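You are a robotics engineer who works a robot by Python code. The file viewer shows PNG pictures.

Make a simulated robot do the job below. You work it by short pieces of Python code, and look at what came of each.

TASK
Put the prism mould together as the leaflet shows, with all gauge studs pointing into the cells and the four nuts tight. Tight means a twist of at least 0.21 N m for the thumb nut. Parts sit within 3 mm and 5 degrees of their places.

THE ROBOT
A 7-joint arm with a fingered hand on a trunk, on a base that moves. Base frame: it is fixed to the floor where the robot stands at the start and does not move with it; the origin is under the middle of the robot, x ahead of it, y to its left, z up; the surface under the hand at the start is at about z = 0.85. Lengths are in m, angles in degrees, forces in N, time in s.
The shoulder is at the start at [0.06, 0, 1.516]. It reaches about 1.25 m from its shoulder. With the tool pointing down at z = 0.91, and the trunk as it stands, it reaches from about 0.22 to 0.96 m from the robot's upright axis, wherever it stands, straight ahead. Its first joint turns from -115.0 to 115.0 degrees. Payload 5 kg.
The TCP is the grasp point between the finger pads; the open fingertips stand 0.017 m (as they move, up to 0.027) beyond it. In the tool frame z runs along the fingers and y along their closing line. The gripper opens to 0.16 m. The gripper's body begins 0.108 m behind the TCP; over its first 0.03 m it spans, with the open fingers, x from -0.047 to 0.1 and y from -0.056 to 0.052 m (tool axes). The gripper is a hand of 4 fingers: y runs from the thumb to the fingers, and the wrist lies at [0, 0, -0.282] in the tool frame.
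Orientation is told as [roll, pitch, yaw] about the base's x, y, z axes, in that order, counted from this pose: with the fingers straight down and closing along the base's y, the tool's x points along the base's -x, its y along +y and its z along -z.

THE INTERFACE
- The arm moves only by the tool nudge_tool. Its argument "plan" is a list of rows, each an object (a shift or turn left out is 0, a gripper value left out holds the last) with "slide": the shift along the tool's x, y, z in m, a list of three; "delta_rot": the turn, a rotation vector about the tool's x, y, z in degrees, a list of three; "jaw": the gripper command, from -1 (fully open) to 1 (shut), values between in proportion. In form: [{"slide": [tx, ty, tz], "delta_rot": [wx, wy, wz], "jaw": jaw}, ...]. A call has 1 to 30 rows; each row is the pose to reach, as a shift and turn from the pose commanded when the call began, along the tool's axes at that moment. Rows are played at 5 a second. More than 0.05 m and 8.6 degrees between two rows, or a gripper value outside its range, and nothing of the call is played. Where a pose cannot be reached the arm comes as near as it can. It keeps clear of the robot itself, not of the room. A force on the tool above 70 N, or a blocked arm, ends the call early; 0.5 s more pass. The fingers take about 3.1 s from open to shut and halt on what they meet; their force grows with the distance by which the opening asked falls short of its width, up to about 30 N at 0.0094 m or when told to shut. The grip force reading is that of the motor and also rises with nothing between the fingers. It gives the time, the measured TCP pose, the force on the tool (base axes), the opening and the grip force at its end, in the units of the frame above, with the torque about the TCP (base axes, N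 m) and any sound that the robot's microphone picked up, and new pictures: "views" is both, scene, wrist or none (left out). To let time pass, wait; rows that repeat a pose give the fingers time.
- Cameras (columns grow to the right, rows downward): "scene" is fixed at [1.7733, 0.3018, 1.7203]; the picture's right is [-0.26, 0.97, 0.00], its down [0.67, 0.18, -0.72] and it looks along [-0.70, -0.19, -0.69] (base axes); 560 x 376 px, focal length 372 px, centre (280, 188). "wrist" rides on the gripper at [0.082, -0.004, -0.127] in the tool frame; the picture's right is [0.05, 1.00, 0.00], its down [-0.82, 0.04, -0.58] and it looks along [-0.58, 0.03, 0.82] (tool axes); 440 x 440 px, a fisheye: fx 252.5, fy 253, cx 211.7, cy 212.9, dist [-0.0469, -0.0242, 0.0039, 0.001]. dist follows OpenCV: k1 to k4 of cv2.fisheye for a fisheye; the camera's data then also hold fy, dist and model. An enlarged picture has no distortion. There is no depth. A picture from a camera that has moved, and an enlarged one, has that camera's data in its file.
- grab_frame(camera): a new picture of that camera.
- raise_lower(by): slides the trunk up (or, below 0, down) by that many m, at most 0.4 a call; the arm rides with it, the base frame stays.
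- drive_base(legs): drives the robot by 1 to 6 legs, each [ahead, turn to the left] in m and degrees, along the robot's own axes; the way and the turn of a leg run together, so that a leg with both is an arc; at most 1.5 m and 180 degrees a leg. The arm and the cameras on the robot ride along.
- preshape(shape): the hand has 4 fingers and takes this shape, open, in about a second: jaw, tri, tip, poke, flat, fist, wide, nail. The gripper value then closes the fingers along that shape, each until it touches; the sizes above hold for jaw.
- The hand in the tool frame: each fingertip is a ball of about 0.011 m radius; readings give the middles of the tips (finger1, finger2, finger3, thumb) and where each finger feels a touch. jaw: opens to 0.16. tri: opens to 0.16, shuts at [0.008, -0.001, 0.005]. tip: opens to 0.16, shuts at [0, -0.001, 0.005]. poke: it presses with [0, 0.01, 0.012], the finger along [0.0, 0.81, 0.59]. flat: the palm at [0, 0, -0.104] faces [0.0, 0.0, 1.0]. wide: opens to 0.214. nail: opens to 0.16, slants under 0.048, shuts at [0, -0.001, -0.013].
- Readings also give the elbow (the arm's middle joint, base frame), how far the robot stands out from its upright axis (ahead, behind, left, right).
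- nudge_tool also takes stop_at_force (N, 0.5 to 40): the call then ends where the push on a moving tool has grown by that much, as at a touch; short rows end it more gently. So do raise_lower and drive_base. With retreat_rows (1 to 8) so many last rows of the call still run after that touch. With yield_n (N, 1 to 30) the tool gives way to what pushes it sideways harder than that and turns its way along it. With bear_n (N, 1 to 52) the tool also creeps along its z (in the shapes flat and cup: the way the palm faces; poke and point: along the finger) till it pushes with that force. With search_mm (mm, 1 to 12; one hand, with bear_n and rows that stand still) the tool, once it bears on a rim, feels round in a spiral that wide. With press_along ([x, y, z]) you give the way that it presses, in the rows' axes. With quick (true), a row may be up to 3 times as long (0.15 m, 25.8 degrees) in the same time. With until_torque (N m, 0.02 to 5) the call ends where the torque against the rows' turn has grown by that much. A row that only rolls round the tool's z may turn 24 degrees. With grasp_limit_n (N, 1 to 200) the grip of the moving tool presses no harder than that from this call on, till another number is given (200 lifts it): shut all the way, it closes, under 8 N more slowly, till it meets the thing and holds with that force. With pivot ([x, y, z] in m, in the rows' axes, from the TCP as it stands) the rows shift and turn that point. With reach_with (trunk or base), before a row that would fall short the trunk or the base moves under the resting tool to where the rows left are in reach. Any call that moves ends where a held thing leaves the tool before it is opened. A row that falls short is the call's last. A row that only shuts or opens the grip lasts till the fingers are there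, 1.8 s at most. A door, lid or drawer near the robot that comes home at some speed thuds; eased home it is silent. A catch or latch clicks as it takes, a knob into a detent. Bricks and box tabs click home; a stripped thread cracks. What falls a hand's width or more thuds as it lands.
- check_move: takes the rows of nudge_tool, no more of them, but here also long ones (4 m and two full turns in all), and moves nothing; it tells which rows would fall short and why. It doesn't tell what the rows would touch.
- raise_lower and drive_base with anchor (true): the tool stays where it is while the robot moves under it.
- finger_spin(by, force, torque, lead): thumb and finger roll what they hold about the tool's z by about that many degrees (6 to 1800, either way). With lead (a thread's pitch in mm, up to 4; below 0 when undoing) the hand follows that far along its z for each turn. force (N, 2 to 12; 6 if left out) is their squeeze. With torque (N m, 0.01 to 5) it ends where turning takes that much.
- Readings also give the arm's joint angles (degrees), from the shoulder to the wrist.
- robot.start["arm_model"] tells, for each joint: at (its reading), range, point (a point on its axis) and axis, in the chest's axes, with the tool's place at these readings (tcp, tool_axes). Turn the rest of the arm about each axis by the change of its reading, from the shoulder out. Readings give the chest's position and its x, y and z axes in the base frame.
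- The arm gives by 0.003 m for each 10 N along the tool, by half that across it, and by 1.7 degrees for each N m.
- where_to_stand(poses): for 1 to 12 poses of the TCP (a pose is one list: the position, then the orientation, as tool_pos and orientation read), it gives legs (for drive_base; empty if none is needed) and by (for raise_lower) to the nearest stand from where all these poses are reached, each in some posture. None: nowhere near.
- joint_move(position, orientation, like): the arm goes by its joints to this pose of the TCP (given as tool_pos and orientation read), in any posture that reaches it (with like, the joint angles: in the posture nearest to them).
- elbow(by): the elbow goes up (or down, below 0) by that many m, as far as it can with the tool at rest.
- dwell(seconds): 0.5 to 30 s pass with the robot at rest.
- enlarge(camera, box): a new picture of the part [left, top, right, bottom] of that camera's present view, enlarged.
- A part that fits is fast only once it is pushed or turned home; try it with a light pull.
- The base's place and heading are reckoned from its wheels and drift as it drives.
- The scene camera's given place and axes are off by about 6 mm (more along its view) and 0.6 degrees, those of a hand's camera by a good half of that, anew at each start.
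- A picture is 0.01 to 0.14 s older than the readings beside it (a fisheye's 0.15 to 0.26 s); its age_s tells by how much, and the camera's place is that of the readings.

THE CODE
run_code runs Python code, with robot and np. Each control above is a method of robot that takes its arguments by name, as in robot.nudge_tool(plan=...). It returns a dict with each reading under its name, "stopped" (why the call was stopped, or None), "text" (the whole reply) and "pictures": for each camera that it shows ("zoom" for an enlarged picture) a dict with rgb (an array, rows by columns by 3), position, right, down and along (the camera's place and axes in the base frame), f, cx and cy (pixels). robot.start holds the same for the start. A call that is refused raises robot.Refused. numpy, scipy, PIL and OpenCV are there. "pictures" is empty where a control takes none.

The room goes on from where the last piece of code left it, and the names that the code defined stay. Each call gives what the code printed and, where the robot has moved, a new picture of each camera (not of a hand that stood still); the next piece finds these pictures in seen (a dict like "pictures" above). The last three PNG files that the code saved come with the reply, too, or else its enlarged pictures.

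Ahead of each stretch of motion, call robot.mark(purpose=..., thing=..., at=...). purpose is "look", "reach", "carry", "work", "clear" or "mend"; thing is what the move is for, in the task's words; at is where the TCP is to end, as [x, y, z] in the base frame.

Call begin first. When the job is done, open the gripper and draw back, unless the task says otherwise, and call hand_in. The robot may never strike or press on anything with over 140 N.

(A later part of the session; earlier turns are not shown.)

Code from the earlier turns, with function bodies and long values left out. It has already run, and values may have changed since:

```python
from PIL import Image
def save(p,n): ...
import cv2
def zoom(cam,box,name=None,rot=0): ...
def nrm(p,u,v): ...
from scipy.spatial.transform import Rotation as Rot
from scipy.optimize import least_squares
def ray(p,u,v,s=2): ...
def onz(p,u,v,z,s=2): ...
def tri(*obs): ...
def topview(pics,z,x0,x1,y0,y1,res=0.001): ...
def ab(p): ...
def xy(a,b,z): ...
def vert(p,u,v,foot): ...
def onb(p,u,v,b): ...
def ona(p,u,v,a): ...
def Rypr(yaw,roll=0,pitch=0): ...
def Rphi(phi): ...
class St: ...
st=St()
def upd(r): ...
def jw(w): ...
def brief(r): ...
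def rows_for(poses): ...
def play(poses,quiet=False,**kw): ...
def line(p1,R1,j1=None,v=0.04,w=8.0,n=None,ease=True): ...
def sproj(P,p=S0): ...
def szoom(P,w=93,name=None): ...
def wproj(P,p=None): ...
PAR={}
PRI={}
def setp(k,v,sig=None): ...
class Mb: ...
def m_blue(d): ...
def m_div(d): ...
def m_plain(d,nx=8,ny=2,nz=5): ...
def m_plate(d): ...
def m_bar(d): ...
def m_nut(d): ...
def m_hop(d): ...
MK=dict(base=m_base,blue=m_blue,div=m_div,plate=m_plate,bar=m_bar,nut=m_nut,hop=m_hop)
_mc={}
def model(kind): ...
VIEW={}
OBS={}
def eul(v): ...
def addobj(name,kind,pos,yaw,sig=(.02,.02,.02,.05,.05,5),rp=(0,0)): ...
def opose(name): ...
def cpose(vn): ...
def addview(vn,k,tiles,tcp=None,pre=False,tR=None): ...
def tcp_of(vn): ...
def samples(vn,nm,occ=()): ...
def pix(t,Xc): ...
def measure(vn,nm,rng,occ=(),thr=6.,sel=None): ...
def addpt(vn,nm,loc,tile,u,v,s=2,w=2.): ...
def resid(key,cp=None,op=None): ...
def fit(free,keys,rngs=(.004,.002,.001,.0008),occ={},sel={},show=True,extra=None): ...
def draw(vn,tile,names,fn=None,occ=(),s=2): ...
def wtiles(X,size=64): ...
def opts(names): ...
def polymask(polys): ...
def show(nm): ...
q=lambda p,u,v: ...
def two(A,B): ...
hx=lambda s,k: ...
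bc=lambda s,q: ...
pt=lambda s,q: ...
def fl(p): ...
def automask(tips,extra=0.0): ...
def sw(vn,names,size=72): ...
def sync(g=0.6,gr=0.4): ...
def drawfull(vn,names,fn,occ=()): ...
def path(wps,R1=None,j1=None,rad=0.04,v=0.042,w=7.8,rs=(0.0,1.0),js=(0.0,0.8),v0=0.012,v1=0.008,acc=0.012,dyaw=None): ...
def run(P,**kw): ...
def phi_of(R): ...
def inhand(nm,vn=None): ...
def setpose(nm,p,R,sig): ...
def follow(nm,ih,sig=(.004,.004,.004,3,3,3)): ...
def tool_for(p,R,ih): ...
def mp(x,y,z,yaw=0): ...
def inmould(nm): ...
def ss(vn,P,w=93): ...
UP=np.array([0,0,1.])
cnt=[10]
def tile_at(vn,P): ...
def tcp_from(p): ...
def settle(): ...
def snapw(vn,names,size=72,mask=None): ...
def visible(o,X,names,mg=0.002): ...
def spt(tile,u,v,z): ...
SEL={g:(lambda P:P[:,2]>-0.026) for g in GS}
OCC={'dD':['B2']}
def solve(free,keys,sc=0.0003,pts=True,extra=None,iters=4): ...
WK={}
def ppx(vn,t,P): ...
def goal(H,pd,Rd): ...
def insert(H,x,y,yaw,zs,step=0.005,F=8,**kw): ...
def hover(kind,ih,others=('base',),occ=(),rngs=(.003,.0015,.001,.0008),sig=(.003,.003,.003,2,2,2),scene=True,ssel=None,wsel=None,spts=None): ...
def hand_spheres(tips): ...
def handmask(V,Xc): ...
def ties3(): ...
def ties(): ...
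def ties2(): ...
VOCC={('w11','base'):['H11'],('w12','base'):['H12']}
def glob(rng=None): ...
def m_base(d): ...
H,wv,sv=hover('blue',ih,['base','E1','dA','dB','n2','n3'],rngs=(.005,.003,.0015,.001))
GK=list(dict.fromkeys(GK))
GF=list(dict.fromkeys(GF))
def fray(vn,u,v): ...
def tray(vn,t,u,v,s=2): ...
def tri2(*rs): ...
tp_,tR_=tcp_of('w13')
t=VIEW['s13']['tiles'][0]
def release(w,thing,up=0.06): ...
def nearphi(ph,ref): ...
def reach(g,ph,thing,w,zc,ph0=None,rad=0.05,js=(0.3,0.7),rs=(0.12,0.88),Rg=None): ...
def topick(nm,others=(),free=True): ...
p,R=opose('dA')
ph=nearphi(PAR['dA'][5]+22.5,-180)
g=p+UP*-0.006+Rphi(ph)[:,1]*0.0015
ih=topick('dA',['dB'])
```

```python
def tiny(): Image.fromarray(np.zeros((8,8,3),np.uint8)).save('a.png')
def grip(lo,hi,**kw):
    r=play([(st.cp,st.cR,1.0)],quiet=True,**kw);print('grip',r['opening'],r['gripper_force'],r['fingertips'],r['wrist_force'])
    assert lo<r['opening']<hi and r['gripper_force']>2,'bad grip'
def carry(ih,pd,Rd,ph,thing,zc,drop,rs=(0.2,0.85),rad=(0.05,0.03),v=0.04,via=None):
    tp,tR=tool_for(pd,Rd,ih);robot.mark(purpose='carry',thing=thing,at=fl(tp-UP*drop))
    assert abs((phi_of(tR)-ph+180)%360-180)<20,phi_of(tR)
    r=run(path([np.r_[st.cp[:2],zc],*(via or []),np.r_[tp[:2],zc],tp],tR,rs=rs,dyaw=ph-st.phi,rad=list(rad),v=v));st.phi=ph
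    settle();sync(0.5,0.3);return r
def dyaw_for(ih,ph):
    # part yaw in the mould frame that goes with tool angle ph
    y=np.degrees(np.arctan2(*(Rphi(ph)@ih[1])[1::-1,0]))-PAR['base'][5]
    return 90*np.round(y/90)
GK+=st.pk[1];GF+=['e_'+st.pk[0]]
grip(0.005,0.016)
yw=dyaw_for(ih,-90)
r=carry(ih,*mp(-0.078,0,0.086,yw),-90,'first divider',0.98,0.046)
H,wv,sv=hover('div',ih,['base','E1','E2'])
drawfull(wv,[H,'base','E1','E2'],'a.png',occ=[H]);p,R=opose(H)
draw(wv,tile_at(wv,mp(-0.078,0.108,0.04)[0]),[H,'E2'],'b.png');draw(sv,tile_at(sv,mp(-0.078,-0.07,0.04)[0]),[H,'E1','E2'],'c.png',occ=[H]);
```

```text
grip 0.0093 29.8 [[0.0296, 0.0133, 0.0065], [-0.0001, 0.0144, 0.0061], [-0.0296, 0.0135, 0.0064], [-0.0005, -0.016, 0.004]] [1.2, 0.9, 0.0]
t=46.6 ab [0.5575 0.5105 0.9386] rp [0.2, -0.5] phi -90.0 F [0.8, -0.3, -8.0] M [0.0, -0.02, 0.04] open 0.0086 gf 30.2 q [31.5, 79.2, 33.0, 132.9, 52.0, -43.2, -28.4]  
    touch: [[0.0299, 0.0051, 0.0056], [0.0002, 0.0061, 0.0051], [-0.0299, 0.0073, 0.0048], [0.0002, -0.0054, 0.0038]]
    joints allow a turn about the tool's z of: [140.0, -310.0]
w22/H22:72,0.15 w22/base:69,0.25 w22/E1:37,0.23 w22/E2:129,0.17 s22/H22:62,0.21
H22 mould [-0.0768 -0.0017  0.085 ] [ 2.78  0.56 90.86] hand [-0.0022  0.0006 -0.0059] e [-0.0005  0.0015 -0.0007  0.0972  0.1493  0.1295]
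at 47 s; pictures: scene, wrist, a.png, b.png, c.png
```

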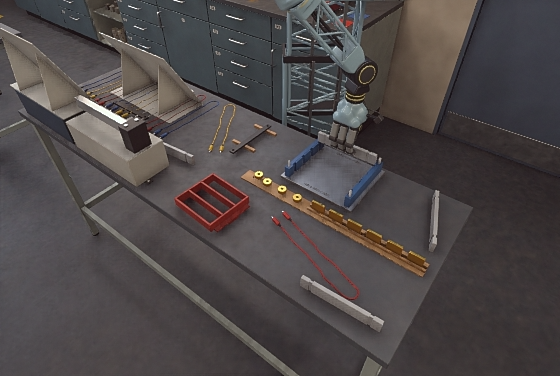

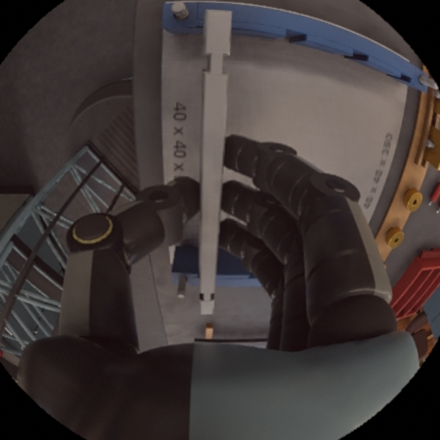

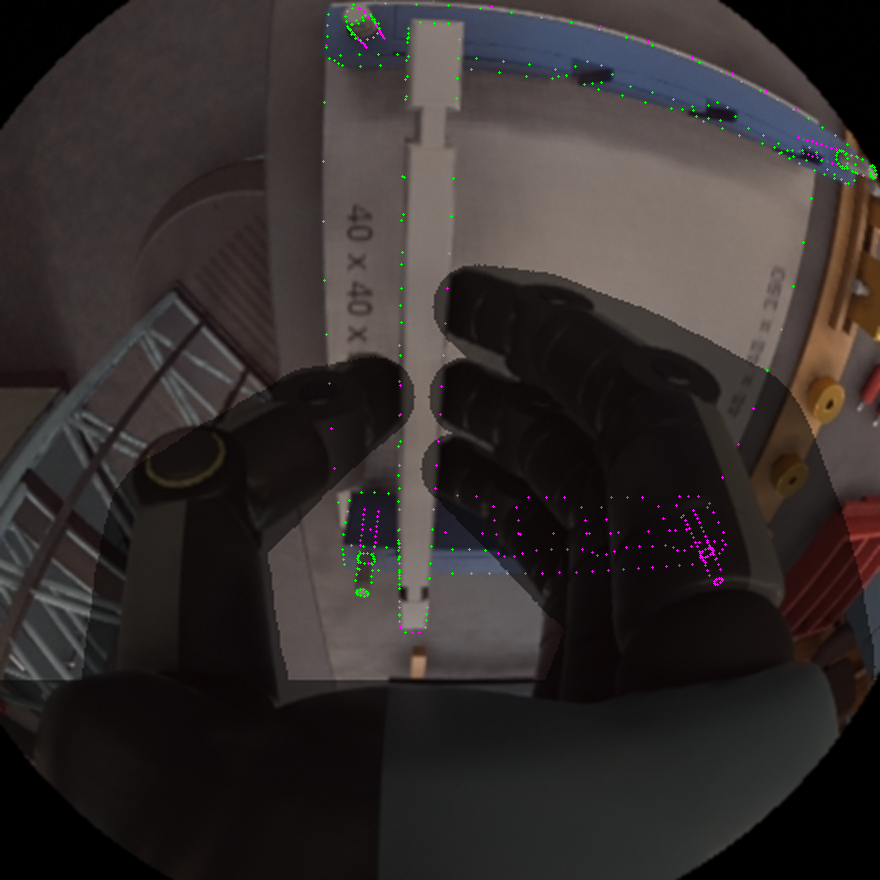

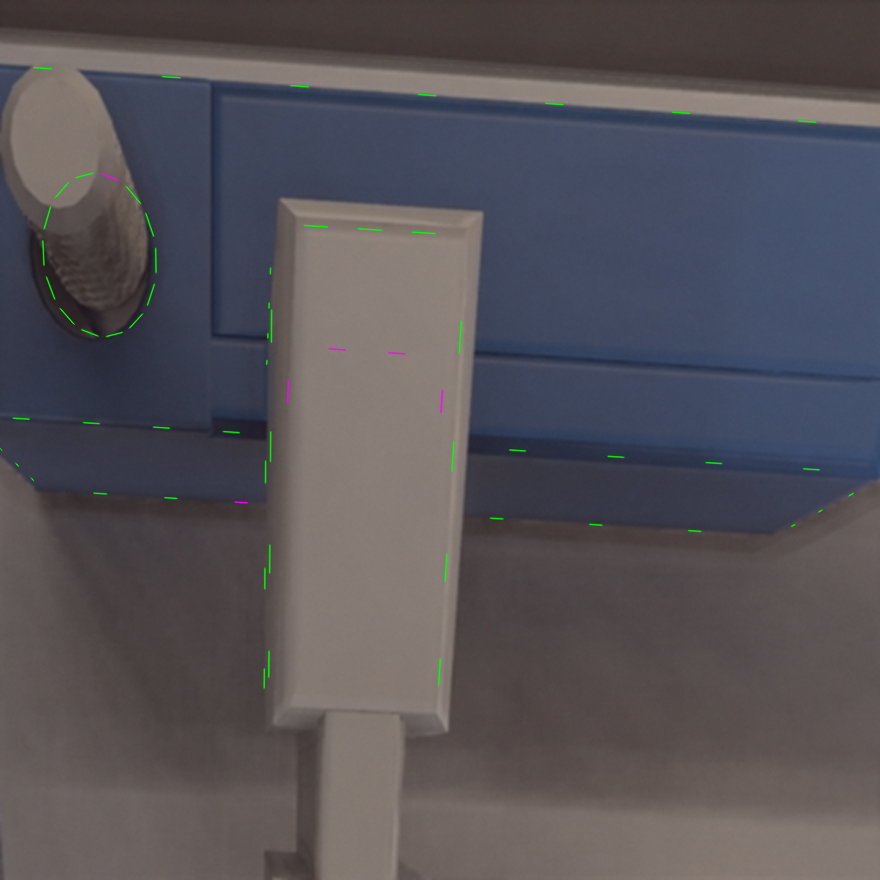

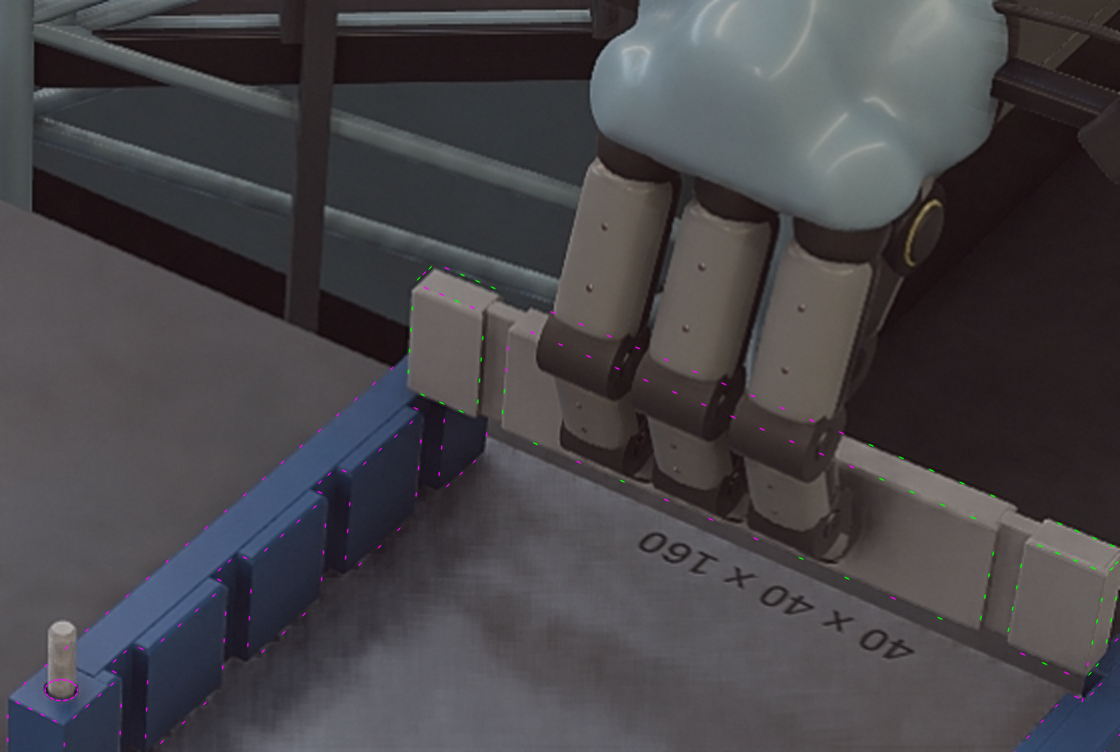

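```python
src6=r'''
def chbox(m,x0,x1,w,h,c,n,ends=(1,1),nv=4,ny=2):
    for q in (-1,1):
        m.seg([x0+c,q*(w-c),0],[x1-c,q*(w-c),0],n);m.seg([x0,q*w,-c],[x1,q*w,-c],n)
        m.seg([x0,q*w,-h+c],[x1,q*w,-h+c],max(2,n//2))
        for x in (x0,x1): m.seg([x,q*w,-c],[x,q*w,-h+c],nv)
    for x,s,e in ((x0,1,ends[0]),(x1,-1,ends[1])):
        if e:
            m.seg([x+s*c,-w+c,0],[x+s*c,w-c,0],ny+1);m.seg([x,-w,-c],[x,w,-c],ny+2);m.seg([x,-w,-h+c],[x,w,-h+c],ny)
    m.box([x0,-w,-h+c],[x1,w,-c]);m.box([x0+c,-w+c,-h],[x1-c,w-c,0])
def m_div(d):
    L,w,h,g0,g1,gd,c=d;m=Mb()
    chbox(m,-g0,g0,w,h,c,16,(0,0));chbox(m,g1,L,w,h,c,4,(0,1));chbox(m,-L,-g1,w,h,c,4,(1,0))
    for s in (-1,1):
        for q in (-1,1):
            m.seg([s*g0,q*(w-gd),0],[s*g1,q*(w-gd),0],2)
            for x in (g0,g1): m.seg([s*x,q*(w-gd+.0004),-c],[s*x,q*w,-c],1)
    m.box([-L+.002,-w+gd,-h],[L-.002,w-gd,0]);return m.done()
def m_plate(d):
    m=Mb();chbox(m,-d[0],d[0],d[1],d[2],d[3],8,nv=5);return m.done()
def m_blue(d):
    L,w,h,hx,hr,sw,sd,sp=d;m=Mb();c=0.0012
    m.seg([-L,-w,-.0002],[L,-w,-.0002],22);m.seg([-L,-w,-h],[L,-w,-h],14)
    xs=[-L]+[k*sp+s*sw for k in (-1.5,-.5,.5,1.5) for s in (-1,1)]+[L]
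    for i in range(0,10,2):
        if 0<i<8:
            m.seg([xs[i]+c,w-c,0],[xs[i+1]-c,w-c,0],4);m.seg([xs[i],w,-c],[xs[i+1],w,-c],4);m.box([xs[i],w-sd-0.001,-h],[xs[i+1],w,-c])
        else:
            s=1 if i else -1;m.seg([s*L,w,0],[s*(hx-0.01),w,0],4);m.box([xs[i],w-sd-0.001,-h],[xs[i+1],w,0])
        m.seg([xs[i],w,-h],[xs[i+1],w,-h],3)
    for i in range(1,9): m.seg([xs[i],w,-0.003],[xs[i],w,-h],4);m.seg([xs[i],w-sd,-c],[xs[i],w,-c],2)
    for i in range(1,9,2): m.seg([xs[i],w-sd,0],[xs[i+1],w-sd,0],2)
    for s in (-1,1):
        m.seg([s*L,-w,0],[s*L,w,0],4);m.seg([s*L,-w,-h],[s*L,w,-h],3);m.circ([s*hx,0,0],hr,14)
        for q in (-1,1): m.seg([s*L,q*w,0],[s*L,q*w,-h],4)
    m.box([-L,-w,-h],[L,w-sd,0]);return m.done()
MK.update(div=m_div,plate=m_plate,blue=m_blue);_mc.clear()
def ptfit(free,pts,keys=()):
    # pts: (view, object, local point, tile, u, v)
    sig=np.concatenate([PRI[k][1] for k in free]);x0=np.concatenate([PAR[k] for k in free]);of=np.cumsum([0]+[PAR[k].size for k in free])
    def f(x):
        y=x0+x*sig
        for k,a,b in zip(free,of,of[1:]): PAR[k]=y[a:b].copy()
        r=[]
        for vn,nm,l,t,u,v in pts:
            o,d=tray(vn,t,u,v);p,R=opose(nm);r.append(np.cross(p+R@np.array(l)-o,d)/0.00015)
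        return np.r_[np.concatenate(r),x]
    s=least_squares(f,np.zeros(len(x0)));r=f(s.x);print('pt res mm',(np.linalg.norm(r[:3*len(pts)].reshape(-1,3),axis=1)*.15).round(2))
'''
exec(src6)
setp('d_div',[.113,.006,.040,.0795,.0882,.003,.0012],[.0005,.0002,.0001,.0005,.0005,.0005,.0002])
setp('d_plate',[.0225,.004,.040,.0012],[.001,.0005,.0001,.0003])
VO={}
def remeas(keys,g):
    for k in keys:
        oc=VOCC.get(k,OCC.get(k[1],()));measure(*k,g,oc,sel=SEL.get(k,SEL.get(k[1])))
VOCC[('w13','E1')]=['H13']
for g in (.001,.0007,.0006):
    remeas(GK,g);c=solve(GF,GK,0.00025,extra=ties3,iters=6)
for k in ('cam_w','cam_s','d_base','d_div','d_plate','d_blue'): print(k,PAR[k],c[k])
tN=tile_at(wv,mp(-0.078,0.108,0.04)[0])
draw(wv,tile_at(wv,mp(-0.078,-0.115,0.085)[0]),[],'b.png');tF=tile_at(wv,mp(-0.078,-0.115,0.085)[0])
tS=szoom(mp(-0.078,-0.11,0.055)[0],50,'c.png');tS2=szoom(mp(-0.078,0.11,0.055)[0],50,'a.png')
```

```text
cam_w [ 0.0023 -0.0019 -0.0008  0.0033 -0.3032  0.011 ] [0.0003 0.0003 0.0003 0.0411 0.0613 0.0777]
cam_s [ 0.0062 -0.0019  0.0035 -0.1343 -0.1642  0.0303] [0.0016 0.0006 0.0009 0.0215 0.0657 0.0609]
d_base [0.1199 0.1401 0.0134 0.1    0.1182 0.0038 0.0626] [0.0001 0.0001 0.0001 0.0001 0.0001 0.     0.0001]
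d_div [0.1131 0.006  0.0398 0.0797 0.0884 0.0031 0.0008] [0.0001 0.     0.0001 0.0001 0.0001 0.0001 0.    ]
d_plate [0.0224 0.0036 0.04   0.    ] [0.0002 0.     0.0001 0.    ]
d_blue [0.112  0.01   0.0398 0.1001 0.0046 0.0064 0.0055 0.0521] [0.0001 0.     0.0001 0.0001 0.     0.     0.0001 0.    ]
at 47 s; pictures: b.png, c.png, a.png
```

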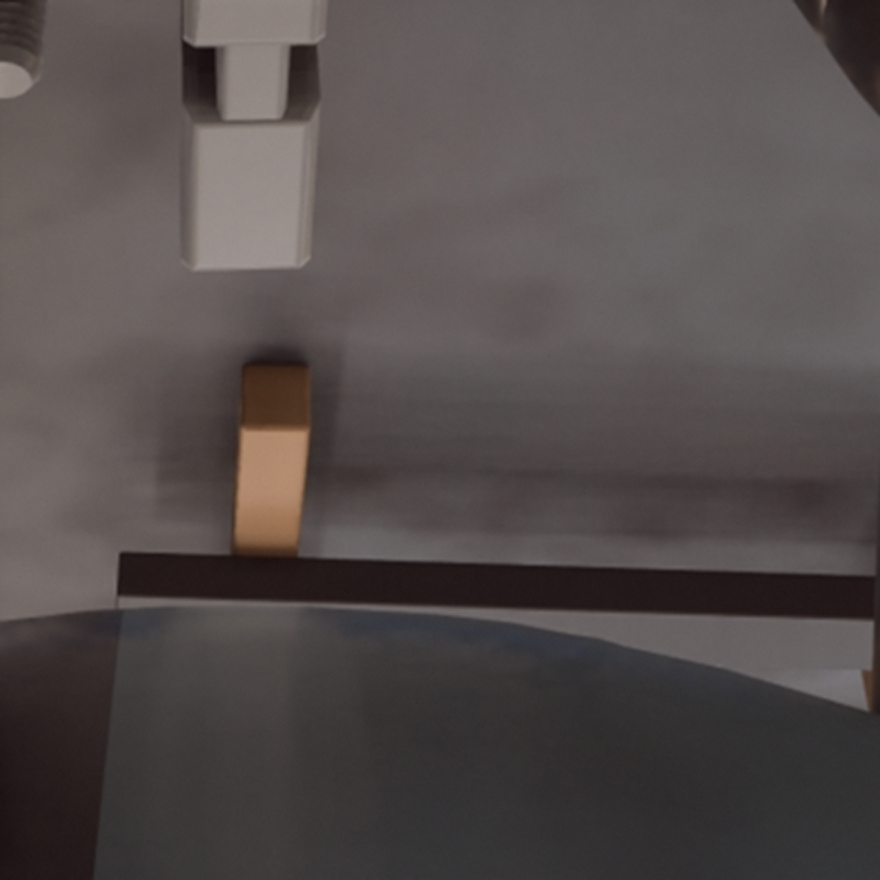

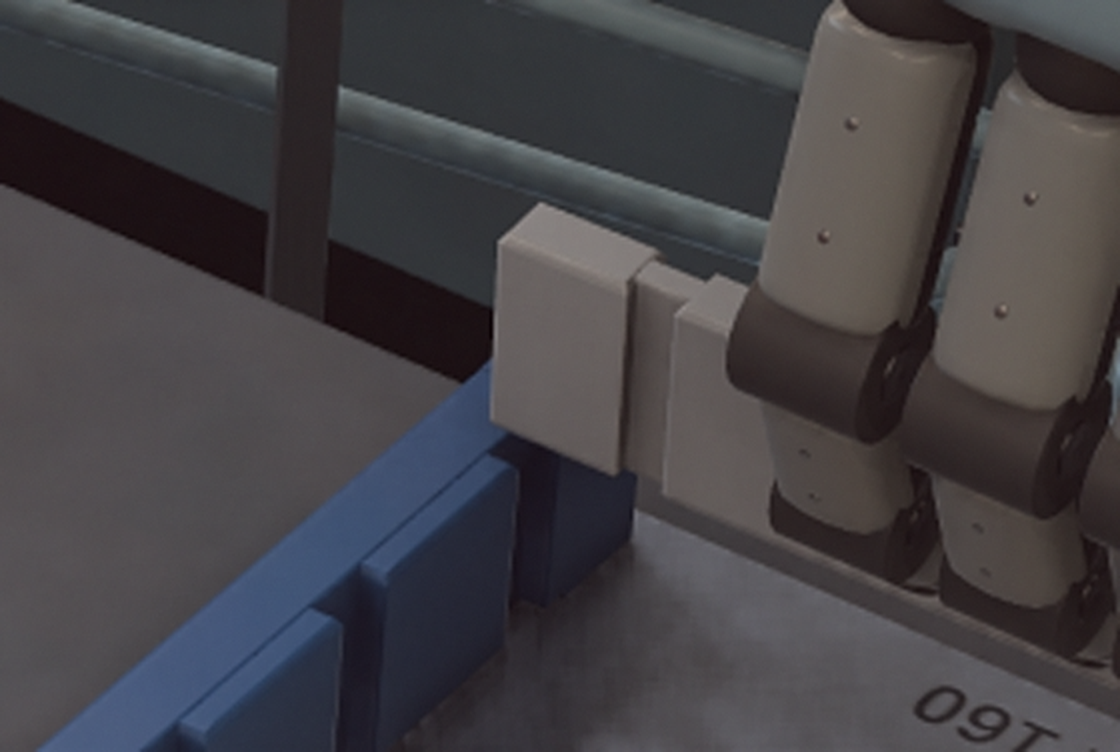

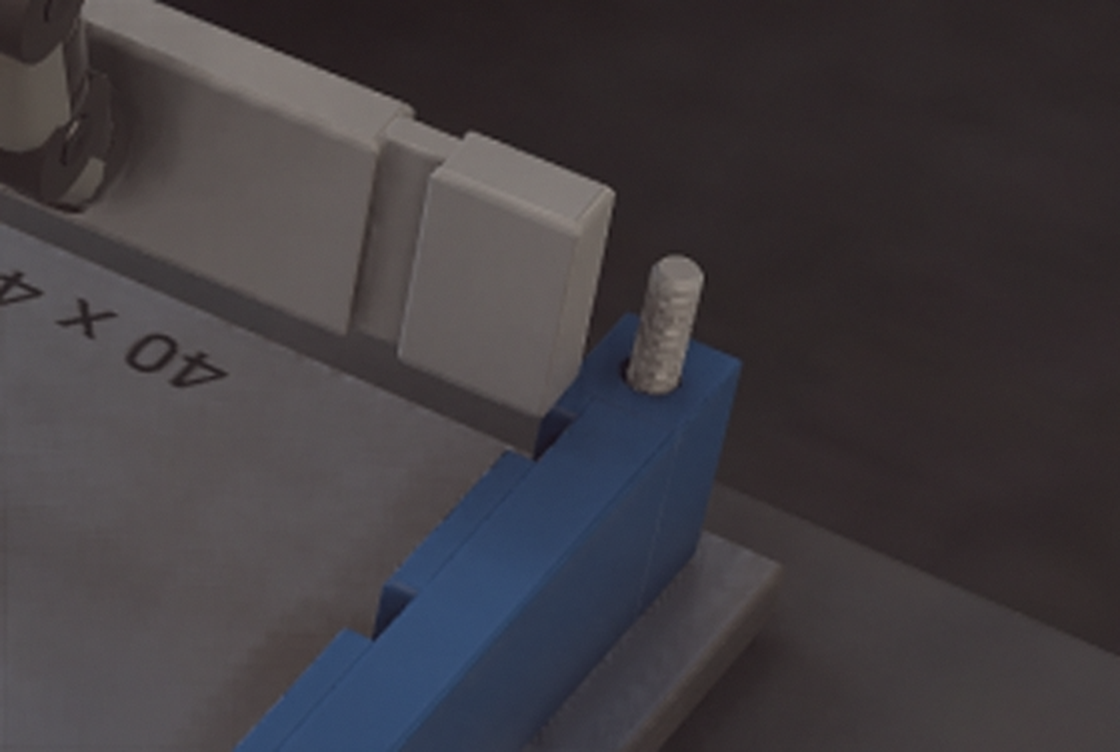

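```python
setp('d_div',[.113,.006,.040,.0797,.0884,.003,.0012],[.0002,.0001,.0001,.0002,.0002,.0002,.00003])
setp('d_plate',[.0225,.004,.040,.0012],[.001,.0005,.0001,.00003])
L,w,h,g0,g1,gd,c_=PAR['d_div']
VIEW[sv]['tiles']+=[tS,tS2]
ks=st.last[3];oc=st.last[4]
fit(['e_'+wv,'E2'],[k for k in ks if k[1]!=H]+[(sv,'E2')],(.002,.001,.0007),occ=oc)
ptfit([H],[(wv,H,(L,w,-c_),tN,280,198),(wv,H,(L,-w,-c_),tN,483,212),(wv,H,(g1,w,-c_),tN,273,727),(wv,H,(g1,-w,-c_),tN,447,731),
 (wv,H,(-L+c_,w-c_,0),tF,194,269),(wv,H,(-L+c_,-w+c_,0),tF,298,267),(sv,H,(-L,-w,-c_),tS,497,243),(sv,H,(-L,-w,-h+c_),tS,492,420),(sv,H,(-g1,-w,-h+c_),tS,616,474),
 (sv,H,(L,-w,-c_),tS2,579,230),(sv,H,(L,w,-c_),tS2,614,193),(sv,H,(g1,-w,-h+c_),tS2,399,356),(sv,H,(L,-w,-h+c_),tS2,544,418)])
print(inmould(H))
ks=ks+[(sv,'E2')]
fit(['e_'+wv,H,'E2'],ks,(.0007,.0005,.0005),occ=oc);print(inmould(H),inmould('E2'),inmould('E1'),PAR['e_'+wv],inhand(H,wv)[0])
draw(wv,tN,[H,'E2'],'b.png',occ=[H]);draw(sv,tS,[H,'E1'],'c.png',occ=[H]);
```

```text
w22/base:70,0.09 w22/E1:38,0.20 w22/E2:152,0.07 s22/E2:84,0.18
pt res mm [0.14 0.11 0.08 0.28 0.16 0.13 0.5  0.28 0.42 0.55 0.57 0.12 0.14]
(array([-0.0763, -0.0015,  0.0853]), array([ 3.6085, -0.0628, 90.807 ]))
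w22/H22:131,0.13 w22/base:69,0.11 w22/E1:39,0.14 w22/E2:151,0.07 s22/H22:102,0.14 s22/E2:82,0.15
(array([-0.0765, -0.0016,  0.0854]), array([ 2.8949, -0.0046, 90.7799])) (array([-0.0008,  0.1172,  0.0404]), array([  -0.1879,    0.0364, -179.9995])) (array([ 0.0003, -0.1183,  0.0402]), array([ 0.0862, -0.006 ,  0.1755])) [-0.001   0.0015 -0.001   0.0851  0.1407  0.1287] [-0.0013  0.0013 -0.0064]
at 47 s; pictures: b.png, c.png
```

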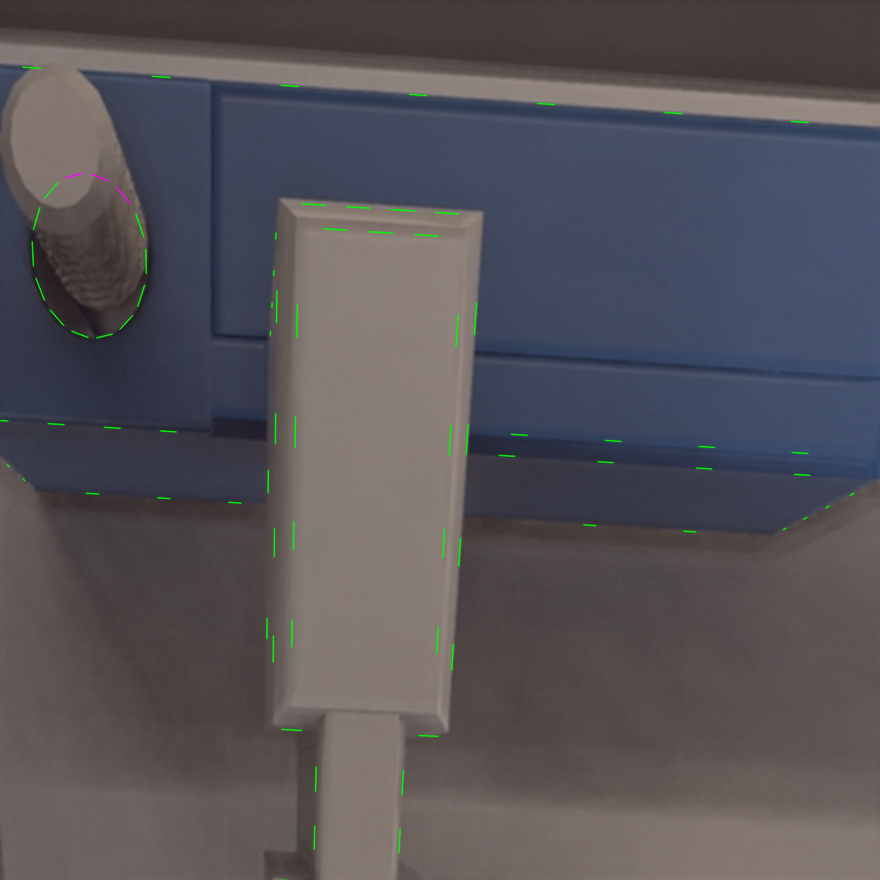

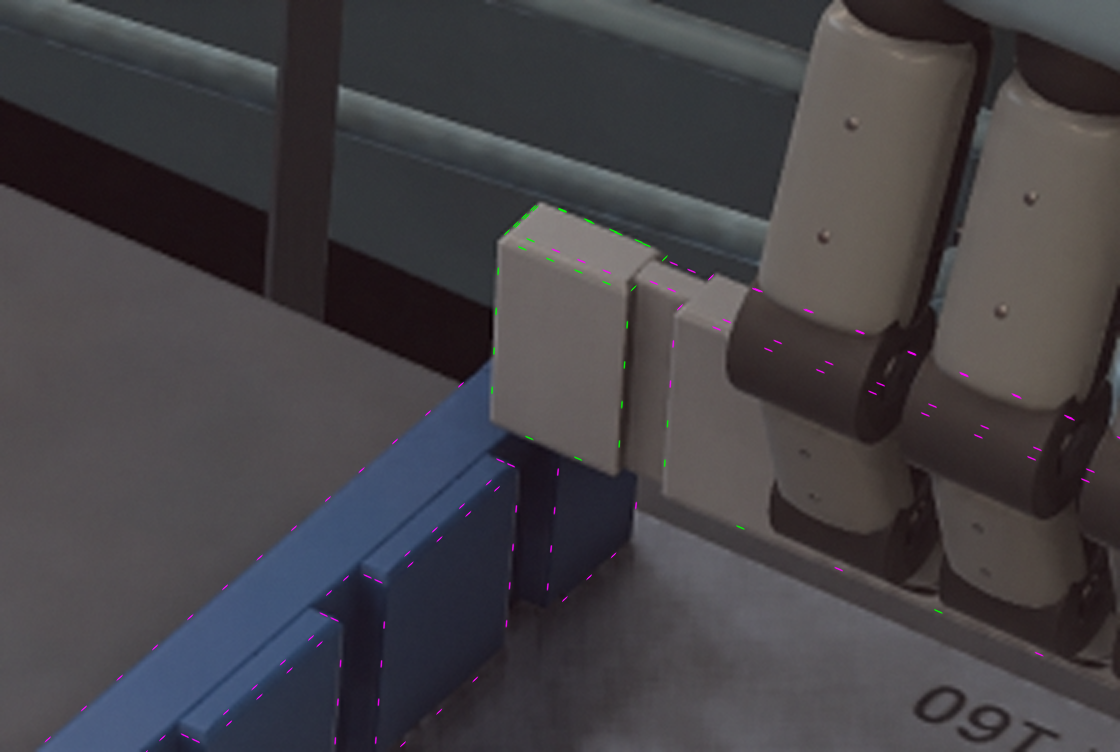

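```python
def slot(x):
    a=opose('E1');b=opose('E2');pb,Rb=opose('base')
    A=Rb.T@(a[0]+a[1]@[x,0.0045,0]-pb);B=Rb.T@(b[0]+b[1]@[-x,0.0045,0]-pb);print('slot ends',A,B)
    return (A[0]+B[0])/2,(A[1]+B[1])/2,np.degrees(np.arctan2(B[1]-A[1],B[0]-A[0]))
x,y,yy=slot(-0.078)
PAR[H][3]+=0.3
r=insert(H,x,y,yy,[0.0845,0.083,0.0815,0.0392],step=0.004,F=11)
```

```text
slot ends [-0.0777 -0.1141  0.0402] [-0.0788  0.1127  0.0404]
t=49.8 ab [0.5557 0.512  0.8936] rp [3.3, -0.3] phi -90.7 F [0.1, -0.6, -2.6] M [0.0, -0.04, 0.01] open 0.0081 gf 29.8 q [30.4, 86.6, 31.1, 128.7, 45.1, -48.4, -24.2]  
    touch: [[0.0298, 0.0052, 0.0067], [-0.0006, 0.0065, 0.0067], [-0.0299, 0.0064, 0.0053], [-0.0001, -0.006, 0.0039]]
    joints allow a turn about the tool's z of: [90.0, -310.0]
part top now at 0.039686015713790934
at 50 s; pictures: scene, wrist
```

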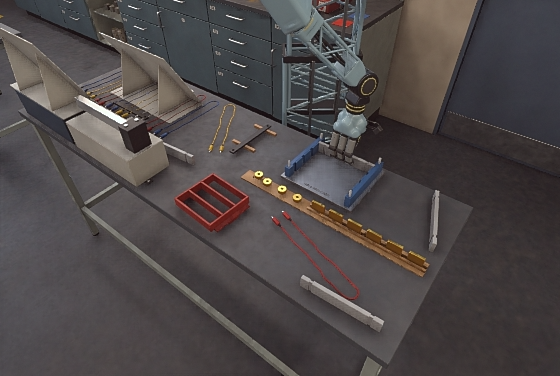

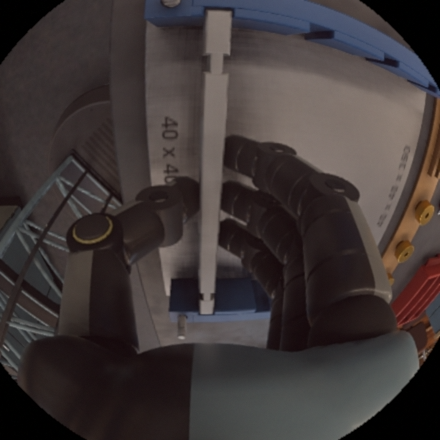

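```python
tl=Rot.from_matrix(Rphi(-90.7).T@st.R).as_rotvec(degrees=True);print(tl)
TILT=eul([np.sign(tl[0])*2.8,0,0])
addobj('P0','div',mp(x,y,0.04)[0],PAR['base'][5]+yy,sig=(.0005,.0005,.0003,.5,.1,.3))
release(0.026,'first divider')
def reachdiv(nm,ph,thing,zc=0.965,w=0.034):
    p,R=opose(nm);Rg=Rphi(ph)@TILT;g=p+UP*-0.0065+Rphi(ph)[:,1]*0.0003
    return reach(g,ph,thing,w,zc,rad=0.04,Rg=Rg)
r=reachdiv('dB',nearphi(PAR['dB'][5]+22.5,-160),'second divider')
ih=topick('dB');tiny()
```

```text
[-3.167  -0.4138 -0.1269]
t=55.5 ab [0.6358 0.8705 0.8795] rp [2.8, 0.0] phi 198.7 F [0.3, 0.5, -0.3] M [-0.04, 0.0, -0.03] open 0.032 gf 0.1 q [8.8, 94.5, 51.4, 80.1, 92.3, -54.2, 2.4]  
    joints allow a turn about the tool's z of: [170.0, -170.0]
w23/dB:147,0.08
e [ 0.0002  0.0004 -0.0007 -0.011   0.1216 -0.0494] in hand [-0.0015  0.0019 -0.0071] [  -0.27    4.49 -179.91]
at 55 s; pictures: scene, wrist, a.png
```

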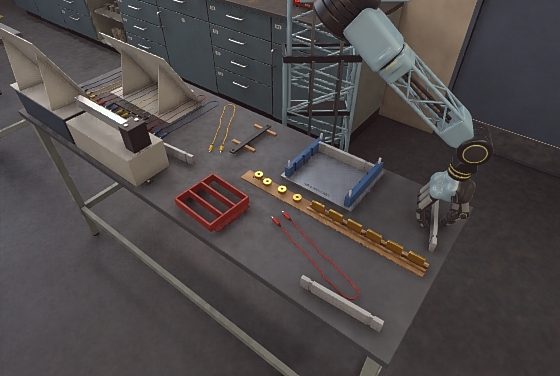

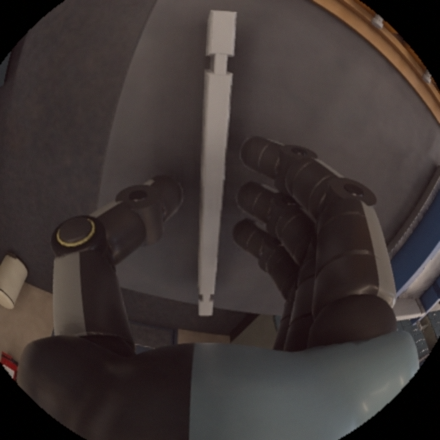

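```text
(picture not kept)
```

```python
def grip(lo,hi,shift=None,**kw):
    if shift is None: P=[(st.cp,st.cR,1.0)]
    else:
        q=st.cp+st.cR@np.array(shift);P=[(q,st.cR,1.0),(q,st.cR,1.0)]
    r=play(P,quiet=True,**kw)
    if r['gripper_force']<2 or r['opening']>hi: r=play([(st.cp,st.cR,1.0)]*2,quiet=True)
    print('grip',r['opening'],r['gripper_force'],r['fingertips'],r['wrist_force'])
    assert lo<r['opening']<hi and r['gripper_force']>2,'bad grip'
def showdiv(H,wv,sv,x):
    im1=draw(wv,tile_at(wv,mp(x,0.105,0.07)[0]),[H,'E2'],occ=[H]);im2=draw(sv,tile_at(sv,mp(x,-0.11,0.06)[0]),[H,'E1'],occ=[H])
    Image.fromarray(im1).save('a.png');Image.fromarray(im2).save('b.png')
def hoverdiv(ih,x,others):
    H,wv,sv=hover('div',ih,others,rngs=(.003,.002,.001,.0006,.0005),spts=[mp(x,-0.09,0.06)[0],mp(x,0.09,0.06)[0]],sig=(.002,.002,.002,1.5,1.5,1.5))
    showdiv(H,wv,sv,x);return H,wv,sv
GK+=st.pk[1];GF+=['e_'+st.pk[0]]
grip(0.005,0.016,[0,0.0012,0]);ih=(ih[0]-[0,0.0008,0],ih[1])
yw=dyaw_for(ih,-90)
r=carry(ih,*mp(-0.026,0,0.086,yw),-90,'second divider',0.98,0.046)
H,wv,sv=hoverdiv(ih,-0.026,['base','E1','E2','P0'])
```

```text
grip 0.0069 30.4 [[0.0296, 0.0118, 0.0075], [0.0005, 0.0128, 0.0062], [-0.0303, 0.0133, 0.006], [0.0001, -0.0163, 0.0036]] [0.2, -0.7, -0.1]
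t=61.3 ab [0.6051 0.5113 0.939 ] rp [2.9, -0.4] phi -90.5 F [0.5, 0.2, -7.9] M [0.0, 0.02, 0.01] open 0.0069 gf 30.2 q [36.0, 79.0, 35.1, 130.3, 54.4, -45.2, -35.3]  
    touch: [[0.03, 0.004, 0.0062], [-0.0001, 0.0053, 0.0059], [-0.0304, 0.0052, 0.0058], [-0.0002, -0.0066, 0.0043]]
    joints allow a turn about the tool's z of: [140.0, -310.0]
w24/H24:123,0.15 w24/base:41,0.20 w24/E1:38,0.19 w24/E2:133,0.15 w24/P0:110,0.23 s24/H24:98,0.09
H24 mould [-0.028  -0.0004  0.087 ] [ 1.24  0.28 90.35] hand [-0.0001  0.0005 -0.0072] e [-0.0015 -0.0002  0.001  -0.0477  0.0208  0.0815]
at 61 s; pictures: scene, wrist, a.png, b.png
```

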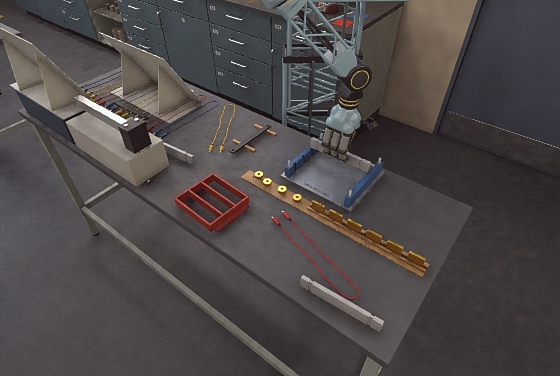

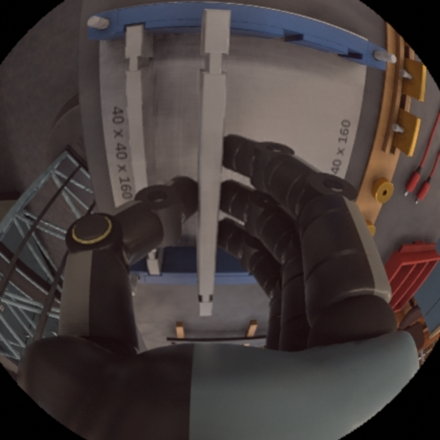

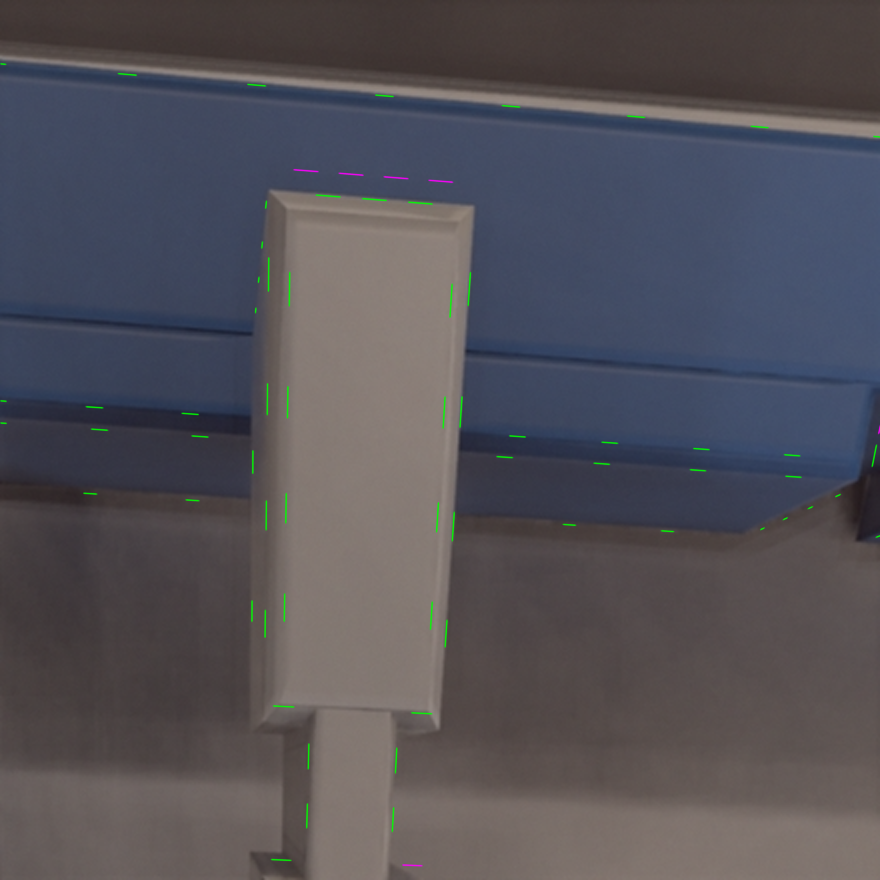

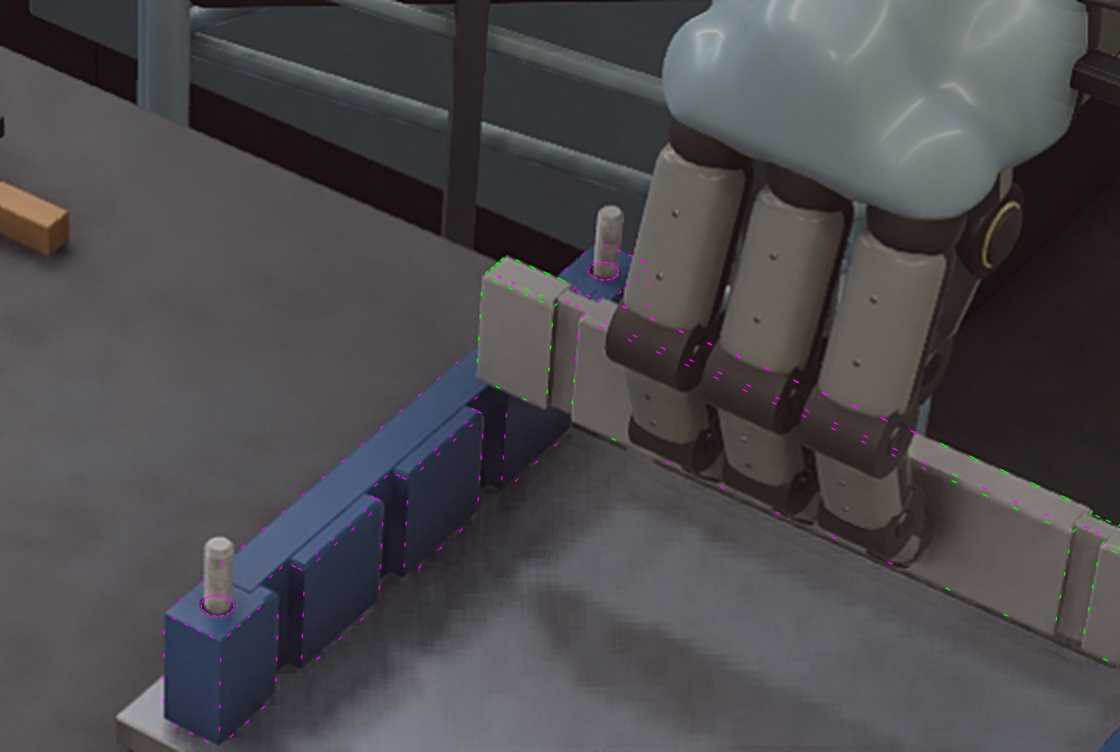

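```python
def score(keys,oc):
    s=0
    for k in keys:
        measure(*k,0.0005,oc.get(k[1],()),sel=SEL.get(k,SEL.get(k[1])))
        if len(OBS[k][0]): s+=np.exp(-0.5*(resid(k)/0.0002)**2).sum()*(1 if k[0][0]=='w' else 0.6)
    return s
def multi(H,free=(),d=0.0012):
    _,wv,sv,ks,oc=st.last;kh=[k for k in ks if k[1]==H];best=None
    for rep in range(2):
        v0=PAR[H].copy();p,R=opose(H)
        for dl in [(0,0,0,0),(1,0,0,0),(-1,0,0,0),(0,1,0,0),(0,-1,0,0),(0,0,1,0),(0,0,-1,0),(0,0,0,1.5),(0,0,0,-1.5)]:
            PAR[H]=v0.copy();PAR[H][:3]+=R@np.array(dl[:3])*d;PAR[H][3]+=dl[3]
            fit([H],kh,(.0007,.0005),occ=oc,sel=SEL,show=False);s=score(kh,oc)
            if best is None or s>best[0]: best=(s,PAR[H].copy(),dl)
        PAR[H]=best[1].copy();print('best',round(best[0],1),best[2])
        if rep==0 and best[2]==(0,0,0,0): break
    fit(['e_'+wv,H,*free],ks,(.0005,.0005),occ=oc,sel=SEL)
    a,b=inmould(H);print(H,'mould',a,b.round(2),'hand',inhand(H,wv)[0],'e',PAR['e_'+wv])
multi(H,['P0','E2']);print(inmould('P0'),inmould('E2'));showdiv(H,wv,sv,-0.026)
```

```text
best 132.2 (0, 0, 0, 1.5)
best 132.2 (0, 0, 0, 1.5)
w24/H24:123,0.15 w24/base:41,0.21 w24/E1:36,0.13 w24/E2:138,0.10 w24/P0:111,0.09 s24/H24:98,0.10
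H24 mould [-0.0276 -0.0003  0.0873] [ 1.3   0.25 90.32] hand [-0.0002  0.0005 -0.0073] e [-0.0011 -0.0002  0.0012 -0.0698  0.1193  0.0615]
(array([-0.0777, -0.0008,  0.0401]), array([ 0.349 ,  0.0627, 90.3336])) (array([-0.0006,  0.1175,  0.0403]), array([ -0.401 ,   0.0257, 179.7874]))
at 61 s; pictures: a.png, b.png
```

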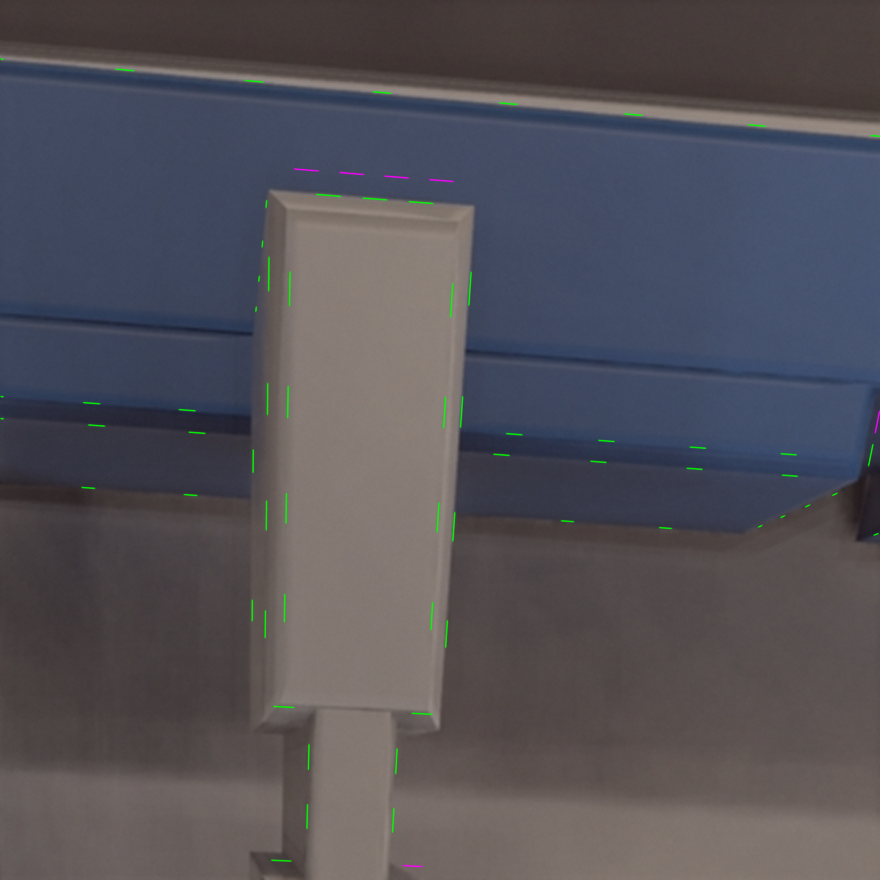

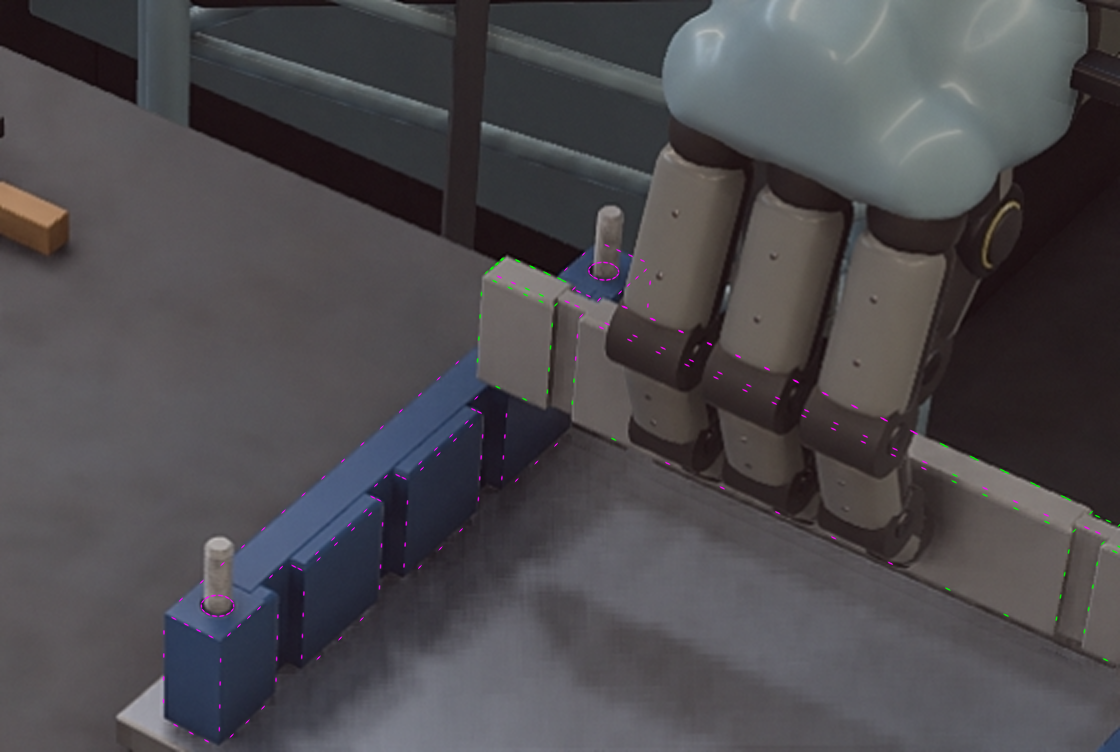

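```python
WK[(sv,H)]=0.15
def score(keys,oc):
    s=0
    for k in keys:
        measure(*k,0.0005,oc.get(k[1],()),sel=SEL.get(k,SEL.get(k[1])))
        if len(OBS[k][0]): s+=np.exp(-0.5*(resid(k)/0.0002)**2).sum()*(1 if k[0][0]=='w' else 0.15)
    return s
multi(H,['P0','E2']);showdiv(H,wv,sv,-0.026);x,y,yy=slot(-0.026)
if abs(inmould(H)[0][1]+0.0013)<0.0006:
    r=insert(H,x,y,yy,[0.0855,0.0835,0.0815,0.0392],step=0.004,F=11)
```

```text
best 101.4 (-1, 0, 0, 0)
best 101.4 (-1, 0, 0, 0)
w24/H24:132,0.13 w24/base:46,0.17 w24/E1:37,0.12 w24/E2:139,0.10 w24/P0:111,0.09 s24/H24:65,0.18
H24 mould [-0.0274 -0.001   0.0877] [ 1.33  0.38 90.3 ] hand [-0.0012  0.0005 -0.0074] e [-0.0008 -0.0001  0.0016 -0.0561  0.0947  0.0344]
slot ends [-0.0257 -0.1139  0.0402] [-0.0265  0.1134  0.0403]
t=64.4 ab [0.6075 0.5116 0.8919] rp [4.0, -0.1] phi -90.3 F [2.3, -1.6, -1.7] M [0.01, -0.06, 0.0] open 0.0069 gf 30.1 q [35.4, 85.7, 32.8, 125.6, 48.5, -46.9, -33.4]  
    touch: [[0.0299, 0.005, 0.0066], [-0.0004, 0.0049, 0.0061], [-0.0304, 0.0048, 0.0044], [0.0007, -0.007, 0.0034]]
    joints allow a turn about the tool's z of: [100.0, -310.0]
part top now at 0.04283306417352961
at 64 s; pictures: scene, wrist, a.png, b.png
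```

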